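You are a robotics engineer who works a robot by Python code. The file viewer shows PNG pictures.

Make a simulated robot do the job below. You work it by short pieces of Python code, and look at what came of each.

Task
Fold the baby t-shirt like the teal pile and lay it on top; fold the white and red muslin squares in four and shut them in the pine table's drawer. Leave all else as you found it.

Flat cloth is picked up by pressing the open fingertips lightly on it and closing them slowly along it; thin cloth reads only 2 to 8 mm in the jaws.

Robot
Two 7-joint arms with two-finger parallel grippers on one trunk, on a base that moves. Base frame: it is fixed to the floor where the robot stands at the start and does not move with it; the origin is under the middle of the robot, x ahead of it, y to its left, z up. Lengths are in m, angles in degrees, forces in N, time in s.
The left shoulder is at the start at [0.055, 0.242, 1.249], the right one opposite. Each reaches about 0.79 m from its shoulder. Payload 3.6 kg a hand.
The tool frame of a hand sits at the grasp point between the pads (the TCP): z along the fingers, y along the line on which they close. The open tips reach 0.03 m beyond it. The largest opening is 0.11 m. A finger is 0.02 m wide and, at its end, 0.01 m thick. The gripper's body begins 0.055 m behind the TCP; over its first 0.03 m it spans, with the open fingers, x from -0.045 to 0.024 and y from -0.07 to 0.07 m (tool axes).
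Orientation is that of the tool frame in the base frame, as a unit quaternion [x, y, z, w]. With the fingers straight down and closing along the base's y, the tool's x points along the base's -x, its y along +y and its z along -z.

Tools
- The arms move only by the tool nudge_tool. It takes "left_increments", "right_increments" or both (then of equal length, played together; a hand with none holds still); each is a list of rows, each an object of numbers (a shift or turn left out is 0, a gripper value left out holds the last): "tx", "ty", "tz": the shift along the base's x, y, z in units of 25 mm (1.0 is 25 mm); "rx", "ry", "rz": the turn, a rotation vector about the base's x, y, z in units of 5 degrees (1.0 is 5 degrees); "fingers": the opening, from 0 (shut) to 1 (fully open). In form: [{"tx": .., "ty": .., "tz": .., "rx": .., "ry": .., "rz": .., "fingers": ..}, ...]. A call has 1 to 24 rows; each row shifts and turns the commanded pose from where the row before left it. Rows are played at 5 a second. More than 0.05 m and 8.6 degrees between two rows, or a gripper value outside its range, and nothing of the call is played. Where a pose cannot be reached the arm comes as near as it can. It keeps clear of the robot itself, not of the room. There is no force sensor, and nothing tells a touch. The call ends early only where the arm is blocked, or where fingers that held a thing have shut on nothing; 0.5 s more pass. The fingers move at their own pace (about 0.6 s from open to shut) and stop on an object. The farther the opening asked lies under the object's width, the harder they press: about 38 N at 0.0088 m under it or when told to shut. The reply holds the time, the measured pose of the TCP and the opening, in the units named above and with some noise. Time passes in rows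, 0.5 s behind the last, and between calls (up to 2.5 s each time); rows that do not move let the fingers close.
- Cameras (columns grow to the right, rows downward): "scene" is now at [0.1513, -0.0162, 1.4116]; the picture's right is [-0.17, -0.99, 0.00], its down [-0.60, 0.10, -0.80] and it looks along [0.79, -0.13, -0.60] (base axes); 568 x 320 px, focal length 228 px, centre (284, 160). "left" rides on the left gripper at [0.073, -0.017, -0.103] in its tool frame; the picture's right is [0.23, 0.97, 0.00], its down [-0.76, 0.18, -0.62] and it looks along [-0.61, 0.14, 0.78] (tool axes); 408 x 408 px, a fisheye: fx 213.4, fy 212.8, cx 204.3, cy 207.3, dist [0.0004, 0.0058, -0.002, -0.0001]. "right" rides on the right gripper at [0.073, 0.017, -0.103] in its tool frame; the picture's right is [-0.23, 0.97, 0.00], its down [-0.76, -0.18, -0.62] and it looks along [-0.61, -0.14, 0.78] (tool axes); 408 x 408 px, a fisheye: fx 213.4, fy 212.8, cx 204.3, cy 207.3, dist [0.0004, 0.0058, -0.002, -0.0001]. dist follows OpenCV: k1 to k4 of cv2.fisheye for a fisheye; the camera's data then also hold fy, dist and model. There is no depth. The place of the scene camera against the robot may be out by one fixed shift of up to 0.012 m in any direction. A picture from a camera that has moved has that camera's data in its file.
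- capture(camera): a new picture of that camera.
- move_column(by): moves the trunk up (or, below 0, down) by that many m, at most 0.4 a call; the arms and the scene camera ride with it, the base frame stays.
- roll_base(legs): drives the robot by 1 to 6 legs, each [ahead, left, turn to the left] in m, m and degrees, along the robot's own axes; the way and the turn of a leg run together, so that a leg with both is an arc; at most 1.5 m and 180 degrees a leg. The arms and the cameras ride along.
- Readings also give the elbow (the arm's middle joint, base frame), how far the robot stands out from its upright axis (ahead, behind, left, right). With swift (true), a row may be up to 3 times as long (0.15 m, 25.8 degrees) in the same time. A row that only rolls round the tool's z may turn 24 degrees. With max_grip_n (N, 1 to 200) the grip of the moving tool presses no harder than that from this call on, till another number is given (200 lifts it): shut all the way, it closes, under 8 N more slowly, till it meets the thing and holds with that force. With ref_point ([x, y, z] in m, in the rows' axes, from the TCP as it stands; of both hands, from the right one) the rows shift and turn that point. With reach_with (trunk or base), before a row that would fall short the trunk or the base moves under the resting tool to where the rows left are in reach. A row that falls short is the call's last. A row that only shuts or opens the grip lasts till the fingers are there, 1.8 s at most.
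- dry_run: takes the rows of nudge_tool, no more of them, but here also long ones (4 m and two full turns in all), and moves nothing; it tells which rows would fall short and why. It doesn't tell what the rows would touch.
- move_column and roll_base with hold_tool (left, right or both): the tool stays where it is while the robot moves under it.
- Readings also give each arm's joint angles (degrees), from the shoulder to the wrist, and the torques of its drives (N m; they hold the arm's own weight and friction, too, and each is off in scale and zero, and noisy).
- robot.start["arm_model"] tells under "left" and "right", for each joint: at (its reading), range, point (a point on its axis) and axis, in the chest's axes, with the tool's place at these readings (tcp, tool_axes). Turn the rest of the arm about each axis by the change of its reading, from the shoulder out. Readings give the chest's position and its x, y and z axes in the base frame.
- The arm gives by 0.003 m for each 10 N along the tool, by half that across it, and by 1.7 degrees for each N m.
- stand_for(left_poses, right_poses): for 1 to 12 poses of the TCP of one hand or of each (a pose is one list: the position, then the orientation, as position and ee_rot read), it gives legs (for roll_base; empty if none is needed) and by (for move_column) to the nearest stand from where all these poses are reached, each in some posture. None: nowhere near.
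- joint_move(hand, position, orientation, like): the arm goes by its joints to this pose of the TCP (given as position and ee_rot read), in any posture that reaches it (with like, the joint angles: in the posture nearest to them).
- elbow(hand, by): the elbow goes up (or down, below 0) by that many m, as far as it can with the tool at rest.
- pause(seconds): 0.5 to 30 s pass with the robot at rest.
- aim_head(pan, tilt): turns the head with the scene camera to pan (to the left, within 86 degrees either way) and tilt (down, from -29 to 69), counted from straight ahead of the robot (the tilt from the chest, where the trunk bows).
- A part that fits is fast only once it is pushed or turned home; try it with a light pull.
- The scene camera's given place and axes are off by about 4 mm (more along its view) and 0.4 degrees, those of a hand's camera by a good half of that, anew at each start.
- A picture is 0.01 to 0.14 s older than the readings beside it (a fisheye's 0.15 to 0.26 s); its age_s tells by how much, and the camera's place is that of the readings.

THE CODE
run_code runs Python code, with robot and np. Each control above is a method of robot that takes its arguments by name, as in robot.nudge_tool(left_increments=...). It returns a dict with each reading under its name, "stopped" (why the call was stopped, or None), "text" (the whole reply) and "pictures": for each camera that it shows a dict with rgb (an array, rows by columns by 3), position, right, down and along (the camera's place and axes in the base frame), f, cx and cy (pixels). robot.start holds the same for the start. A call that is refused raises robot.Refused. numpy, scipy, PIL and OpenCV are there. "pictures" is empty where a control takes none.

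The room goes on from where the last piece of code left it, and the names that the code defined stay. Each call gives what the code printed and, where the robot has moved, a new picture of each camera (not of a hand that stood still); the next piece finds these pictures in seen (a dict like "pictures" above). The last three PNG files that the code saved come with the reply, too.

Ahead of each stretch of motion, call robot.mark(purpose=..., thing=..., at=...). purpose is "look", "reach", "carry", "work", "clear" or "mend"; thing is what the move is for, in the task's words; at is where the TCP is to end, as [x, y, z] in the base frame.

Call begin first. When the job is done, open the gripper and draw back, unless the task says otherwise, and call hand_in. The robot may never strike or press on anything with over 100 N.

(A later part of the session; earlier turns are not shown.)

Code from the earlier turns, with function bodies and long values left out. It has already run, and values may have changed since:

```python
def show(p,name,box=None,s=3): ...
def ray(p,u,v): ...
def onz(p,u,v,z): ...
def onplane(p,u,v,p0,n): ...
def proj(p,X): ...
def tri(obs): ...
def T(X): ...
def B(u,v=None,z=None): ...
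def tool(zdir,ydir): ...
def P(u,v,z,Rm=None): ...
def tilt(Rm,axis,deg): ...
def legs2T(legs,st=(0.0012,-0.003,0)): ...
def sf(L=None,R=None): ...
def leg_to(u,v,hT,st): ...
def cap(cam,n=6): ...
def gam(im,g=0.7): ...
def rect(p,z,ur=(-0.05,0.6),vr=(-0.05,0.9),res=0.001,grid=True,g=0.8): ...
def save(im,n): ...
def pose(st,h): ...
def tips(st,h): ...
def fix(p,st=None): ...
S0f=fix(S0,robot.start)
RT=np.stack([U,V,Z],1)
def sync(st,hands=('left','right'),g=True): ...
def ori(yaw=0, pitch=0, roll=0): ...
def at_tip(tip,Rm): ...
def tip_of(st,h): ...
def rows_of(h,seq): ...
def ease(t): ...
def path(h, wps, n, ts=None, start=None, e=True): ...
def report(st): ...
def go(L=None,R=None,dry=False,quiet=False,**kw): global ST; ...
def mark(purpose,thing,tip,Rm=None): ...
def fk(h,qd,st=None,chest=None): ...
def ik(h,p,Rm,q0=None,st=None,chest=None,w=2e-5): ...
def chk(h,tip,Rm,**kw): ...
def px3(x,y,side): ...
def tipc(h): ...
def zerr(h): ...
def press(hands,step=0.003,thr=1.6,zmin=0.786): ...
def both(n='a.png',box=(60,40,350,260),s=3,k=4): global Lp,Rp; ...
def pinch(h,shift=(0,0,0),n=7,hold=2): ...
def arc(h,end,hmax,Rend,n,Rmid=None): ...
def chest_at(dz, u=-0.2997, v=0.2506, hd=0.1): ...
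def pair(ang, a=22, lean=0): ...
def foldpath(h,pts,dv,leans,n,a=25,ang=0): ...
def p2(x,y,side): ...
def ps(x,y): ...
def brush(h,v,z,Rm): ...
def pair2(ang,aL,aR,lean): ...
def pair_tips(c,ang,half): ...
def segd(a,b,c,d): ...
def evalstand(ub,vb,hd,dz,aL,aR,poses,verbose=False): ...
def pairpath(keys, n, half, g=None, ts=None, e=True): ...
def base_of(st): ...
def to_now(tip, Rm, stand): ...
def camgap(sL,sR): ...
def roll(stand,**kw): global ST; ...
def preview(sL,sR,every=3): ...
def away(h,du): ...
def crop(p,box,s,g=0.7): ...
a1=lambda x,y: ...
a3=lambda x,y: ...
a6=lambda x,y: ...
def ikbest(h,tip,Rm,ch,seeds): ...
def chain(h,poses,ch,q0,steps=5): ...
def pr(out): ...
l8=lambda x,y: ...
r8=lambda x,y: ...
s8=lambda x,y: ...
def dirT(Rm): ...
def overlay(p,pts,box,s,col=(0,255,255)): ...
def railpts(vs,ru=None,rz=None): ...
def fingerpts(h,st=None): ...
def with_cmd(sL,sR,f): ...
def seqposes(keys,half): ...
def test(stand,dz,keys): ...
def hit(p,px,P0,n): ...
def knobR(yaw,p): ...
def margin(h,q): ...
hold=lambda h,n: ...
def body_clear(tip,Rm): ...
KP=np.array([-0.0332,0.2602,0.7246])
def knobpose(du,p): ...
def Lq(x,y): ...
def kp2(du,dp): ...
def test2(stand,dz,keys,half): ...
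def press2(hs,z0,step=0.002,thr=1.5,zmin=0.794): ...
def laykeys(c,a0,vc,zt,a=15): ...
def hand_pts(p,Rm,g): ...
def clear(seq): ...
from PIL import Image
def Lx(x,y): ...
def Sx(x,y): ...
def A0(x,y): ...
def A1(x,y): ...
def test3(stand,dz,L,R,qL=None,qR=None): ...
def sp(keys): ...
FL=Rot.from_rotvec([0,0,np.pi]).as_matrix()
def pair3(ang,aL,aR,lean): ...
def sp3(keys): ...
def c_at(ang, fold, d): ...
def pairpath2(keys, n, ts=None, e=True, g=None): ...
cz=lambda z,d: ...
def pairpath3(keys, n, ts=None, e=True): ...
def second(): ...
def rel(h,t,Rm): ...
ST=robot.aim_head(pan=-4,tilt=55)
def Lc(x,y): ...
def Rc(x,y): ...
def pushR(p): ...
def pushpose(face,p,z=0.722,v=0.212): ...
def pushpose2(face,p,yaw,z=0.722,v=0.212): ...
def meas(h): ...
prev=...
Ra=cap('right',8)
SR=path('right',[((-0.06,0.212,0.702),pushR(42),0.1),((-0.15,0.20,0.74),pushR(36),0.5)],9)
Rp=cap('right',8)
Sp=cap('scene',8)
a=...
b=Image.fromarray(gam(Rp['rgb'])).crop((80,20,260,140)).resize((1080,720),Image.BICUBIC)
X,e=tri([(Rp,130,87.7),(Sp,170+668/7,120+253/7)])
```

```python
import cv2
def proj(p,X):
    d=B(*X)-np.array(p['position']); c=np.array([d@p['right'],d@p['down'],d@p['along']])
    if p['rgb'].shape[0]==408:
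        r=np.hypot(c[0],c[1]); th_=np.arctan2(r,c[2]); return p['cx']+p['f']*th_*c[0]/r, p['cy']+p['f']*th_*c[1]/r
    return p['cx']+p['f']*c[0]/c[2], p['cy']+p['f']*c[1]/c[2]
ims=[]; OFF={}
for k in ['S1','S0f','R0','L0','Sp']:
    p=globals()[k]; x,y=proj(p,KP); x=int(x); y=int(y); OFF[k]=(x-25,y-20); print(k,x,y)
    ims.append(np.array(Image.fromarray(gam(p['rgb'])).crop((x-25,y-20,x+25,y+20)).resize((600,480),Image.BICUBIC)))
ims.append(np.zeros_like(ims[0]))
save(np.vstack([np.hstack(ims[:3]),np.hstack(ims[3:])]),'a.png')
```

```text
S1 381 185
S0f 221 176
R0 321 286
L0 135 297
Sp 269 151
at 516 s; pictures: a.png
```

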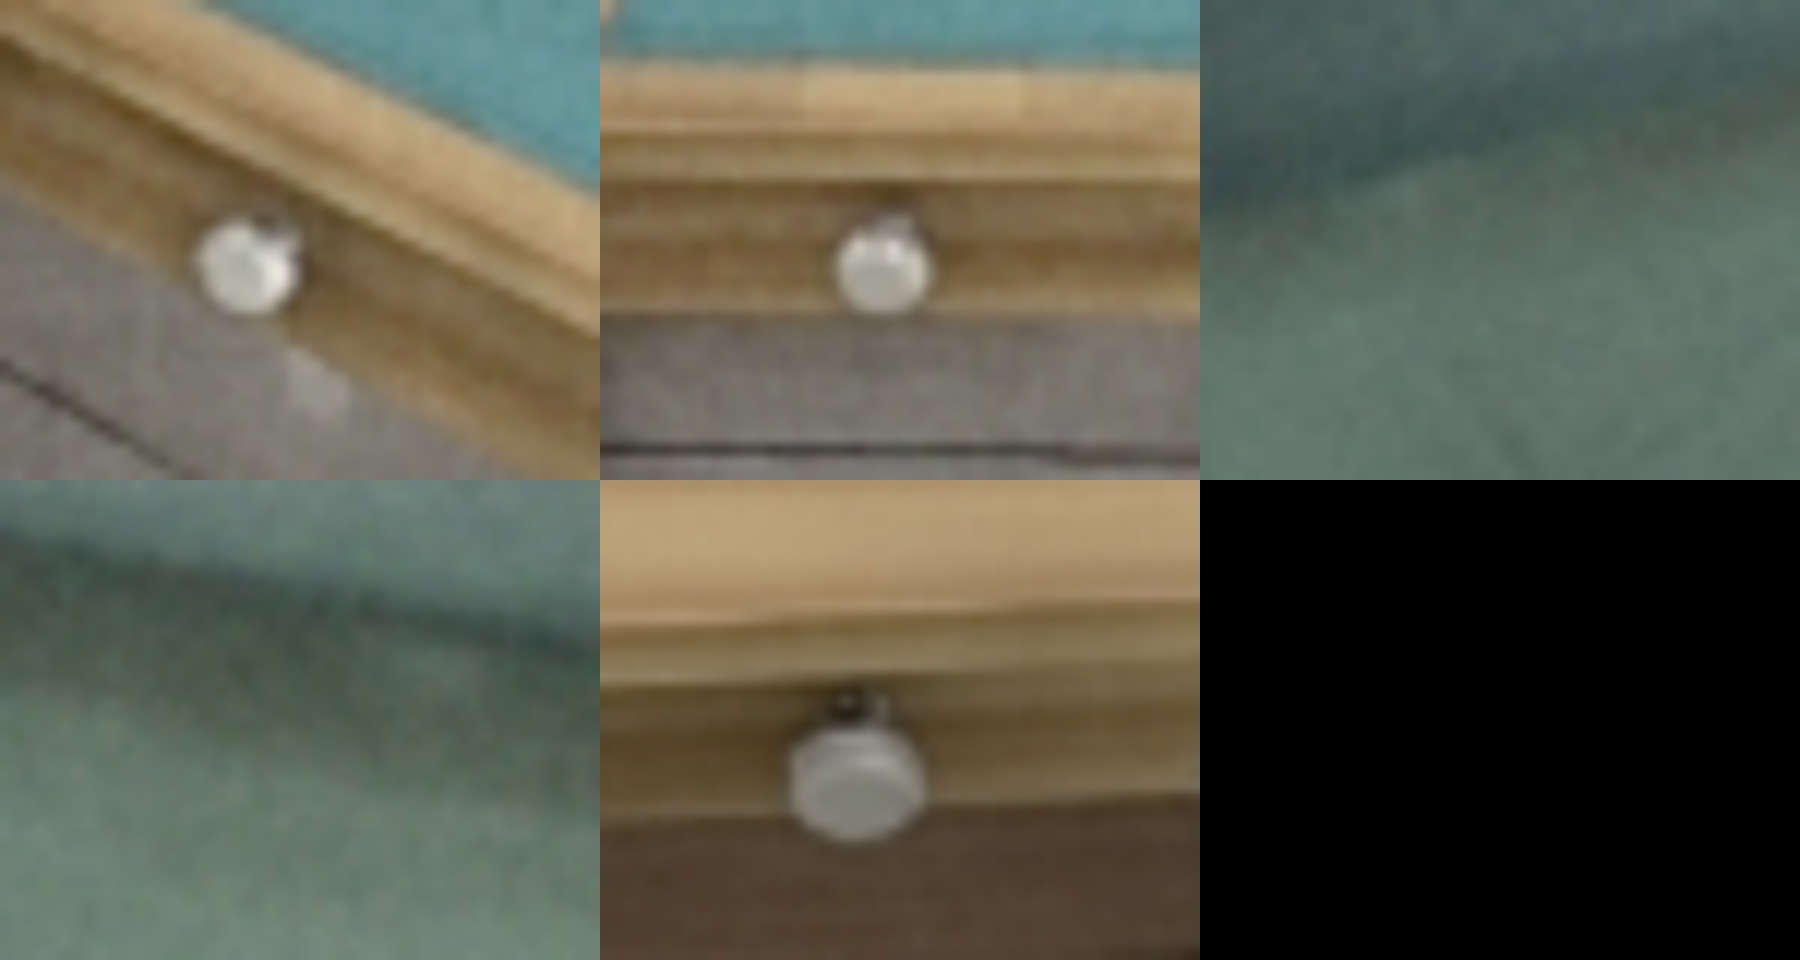

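```python
def pt(k,x,y,z): 
    return T(onz(globals()[k],OFF[k][0]+x/12,OFF[k][1]+y/12,z))[0]
for zk,zb in ((0.7246,0.672),(0.728,0.675)):
    for k,kn,ed,pb in (('S0f',(283,268),(283,181),(283,316)),('S1',(247,266),(300,188),(200,310)),('Sp',(258,302),(258,196),(258,332))):
        e=pt(k,*ed,0.777); print(zk,k,'knob behind edge %.4f'%(pt(k,*kn,zk)-e),'panel behind edge %.4f'%(pt(k,*pb,zb)-e),'edge %.4f'%e)
Image.fromarray(gam(Rp['rgb'])).crop((260,0,408,110)).resize((888,660),Image.BICUBIC).save('a.png')
p=S0f; x,y=proj(p,(-0.01,0.04,0.72)); x=int(x); y=int(y)
Image.fromarray(gam(p['rgb'])).crop((x-40,y-30,x+40,y+30)).resize((880,660),Image.BICUBIC).save('b.png')
```

```text
0.7246 S0f knob behind edge 0.0116 panel behind edge 0.0417 edge -0.0584
0.7246 S1 knob behind edge 0.0112 panel behind edge 0.0363 edge -0.0683
0.7246 Sp knob behind edge 0.0086 panel behind edge 0.0373 edge -0.0589
0.728 S0f knob behind edge 0.0078 panel behind edge 0.0385 edge -0.0584
0.728 S1 knob behind edge 0.0073 panel behind edge 0.0330 edge -0.0683
0.728 Sp knob behind edge 0.0061 panel behind edge 0.0351 edge -0.0589
at 516 s; pictures: a.png, b.png
```

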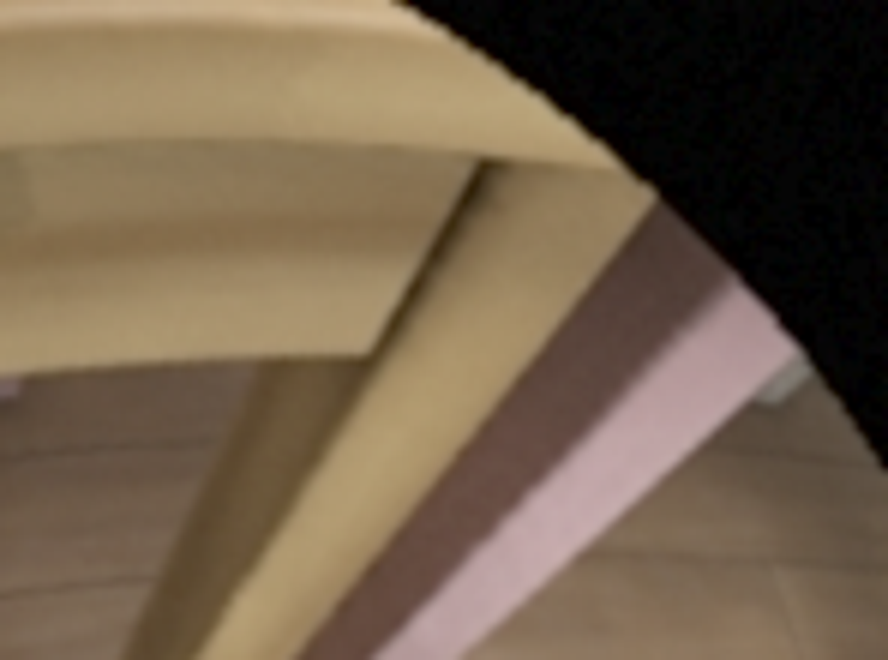

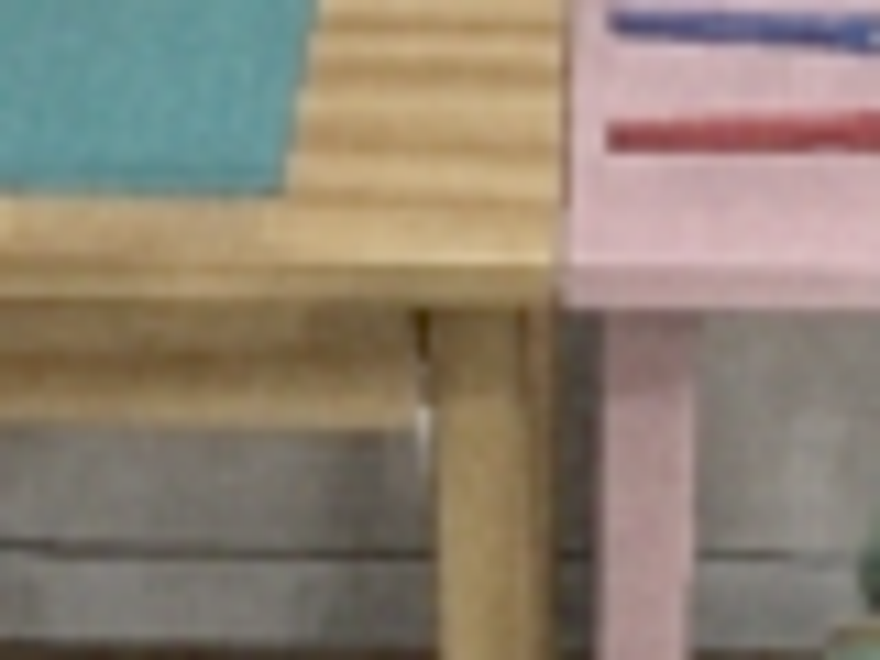

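```python
sync(ST,g=False)
SR=path('right',[((-0.21,0.12,0.83),ori(-10,25)@FL,0.8),((-0.22,0.04,0.93),ori(-140,-10)@np.eye(3),1.0)],12)
SL=path('left',[((-0.20,0.47,0.99),None,1.0)],12)
go(SL,SR,dry=True); print(clear(SR).get('top'))
```

```text
dry: every row is in reach | max step [(4, np.float64(0.0)), (38, np.float64(8.2))]
None
at 516 s; pictures: scene
```

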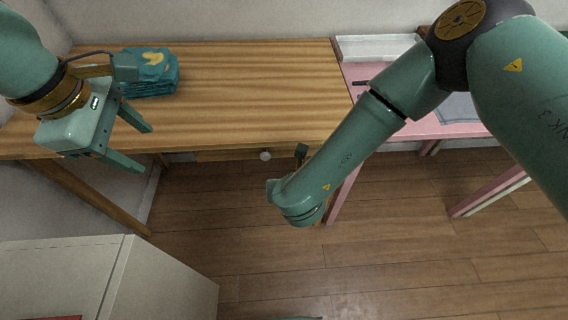

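```python
SL=path('left',[(tipc('left'),None,1.0)],12,ts=[1])
mark('clear',"pine table's drawer",(-0.22,0.04,0.93),SR[-1][1])
go(SL,SR)
Sp=cap('scene',10); Lp=cap('left',8)
a=Image.fromarray(gam(Sp['rgb'])).crop((90,30,210,120)).resize((840,630),Image.BICUBIC)
b=Image.fromarray(gam(Lp['rgb'])).crop((0,130,90,250)).resize((472,630),Image.BICUBIC)
save(np.hstack([np.array(a),np.array(b)]),'a.png')
```

```text
left tip [-0.1895  0.4594  0.9595] err [ 0.092  -0.4915 -0.5   ] ang 0.4 gap 0.1094 elbow [-0.3666  0.7524  1.154 ]
    q [108.8, 61.6, -89.6, 128.9, -117.5, 95.5, -51.8] tau [11.1, 0.28, 6.41, -0.73, -0.12, -0.16, 0.02]
right tip [-0.2197  0.0408  0.9293] err [ 0.3571  0.9526 -0.6442] ang 0.3 gap 0.1091 elbow [-0.3669 -0.2304  1.2389]
    q [139.0, 54.0, -129.6, 133.9, -105.5, 73.0, 12.6] tau [9.72, -3.61, 5.81, -1.81, -0.1, -0.08, -0.13]
t 518.8 chest [-0.5574  0.25    1.1346] stopped: None
at 519 s; pictures: scene, right, left, a.png
```

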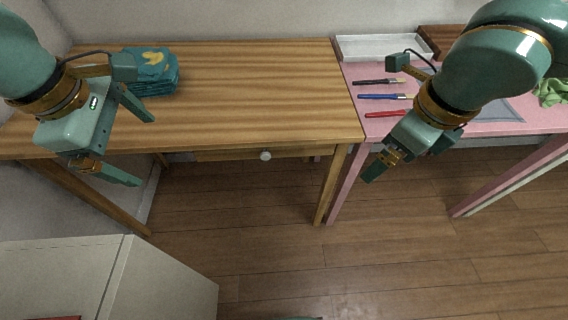

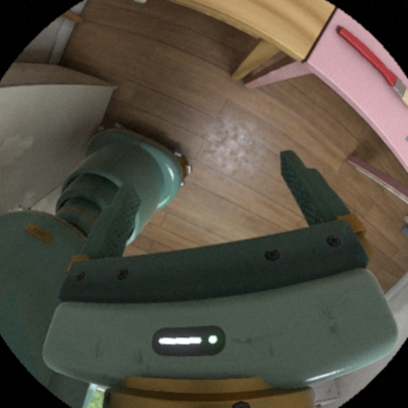

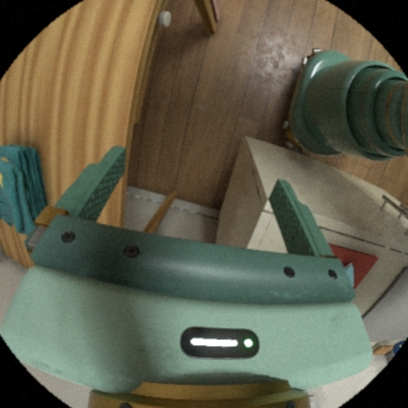

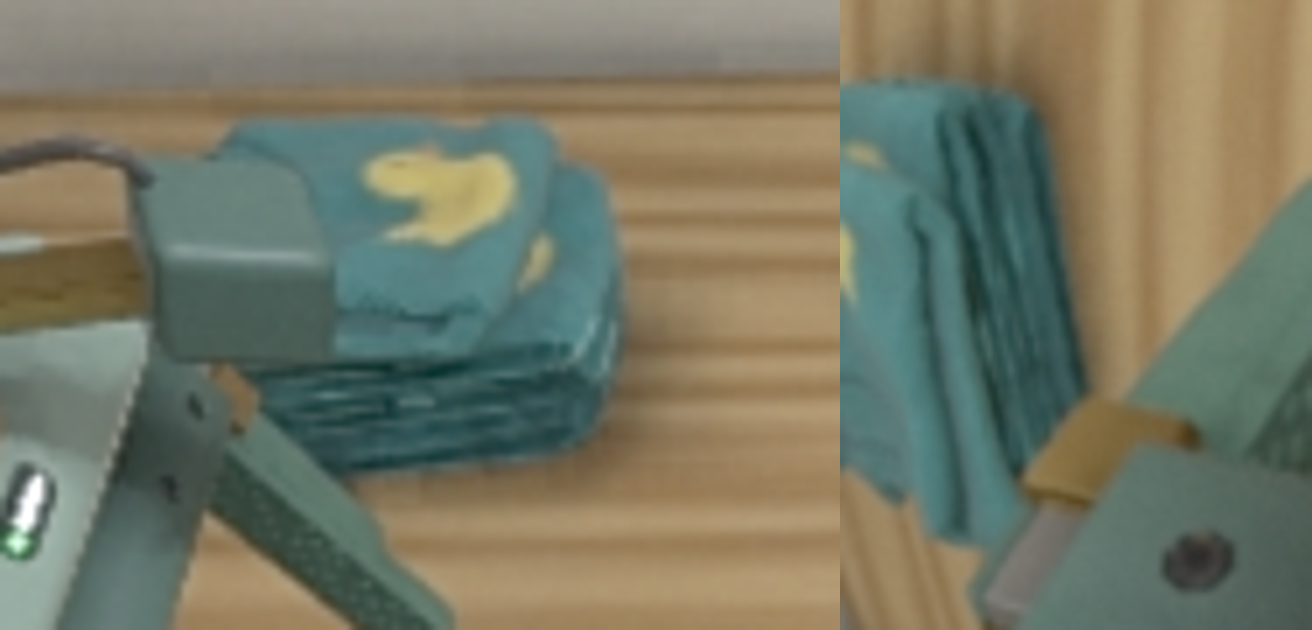

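Request:
hand_in()

```text
Handed in.
```

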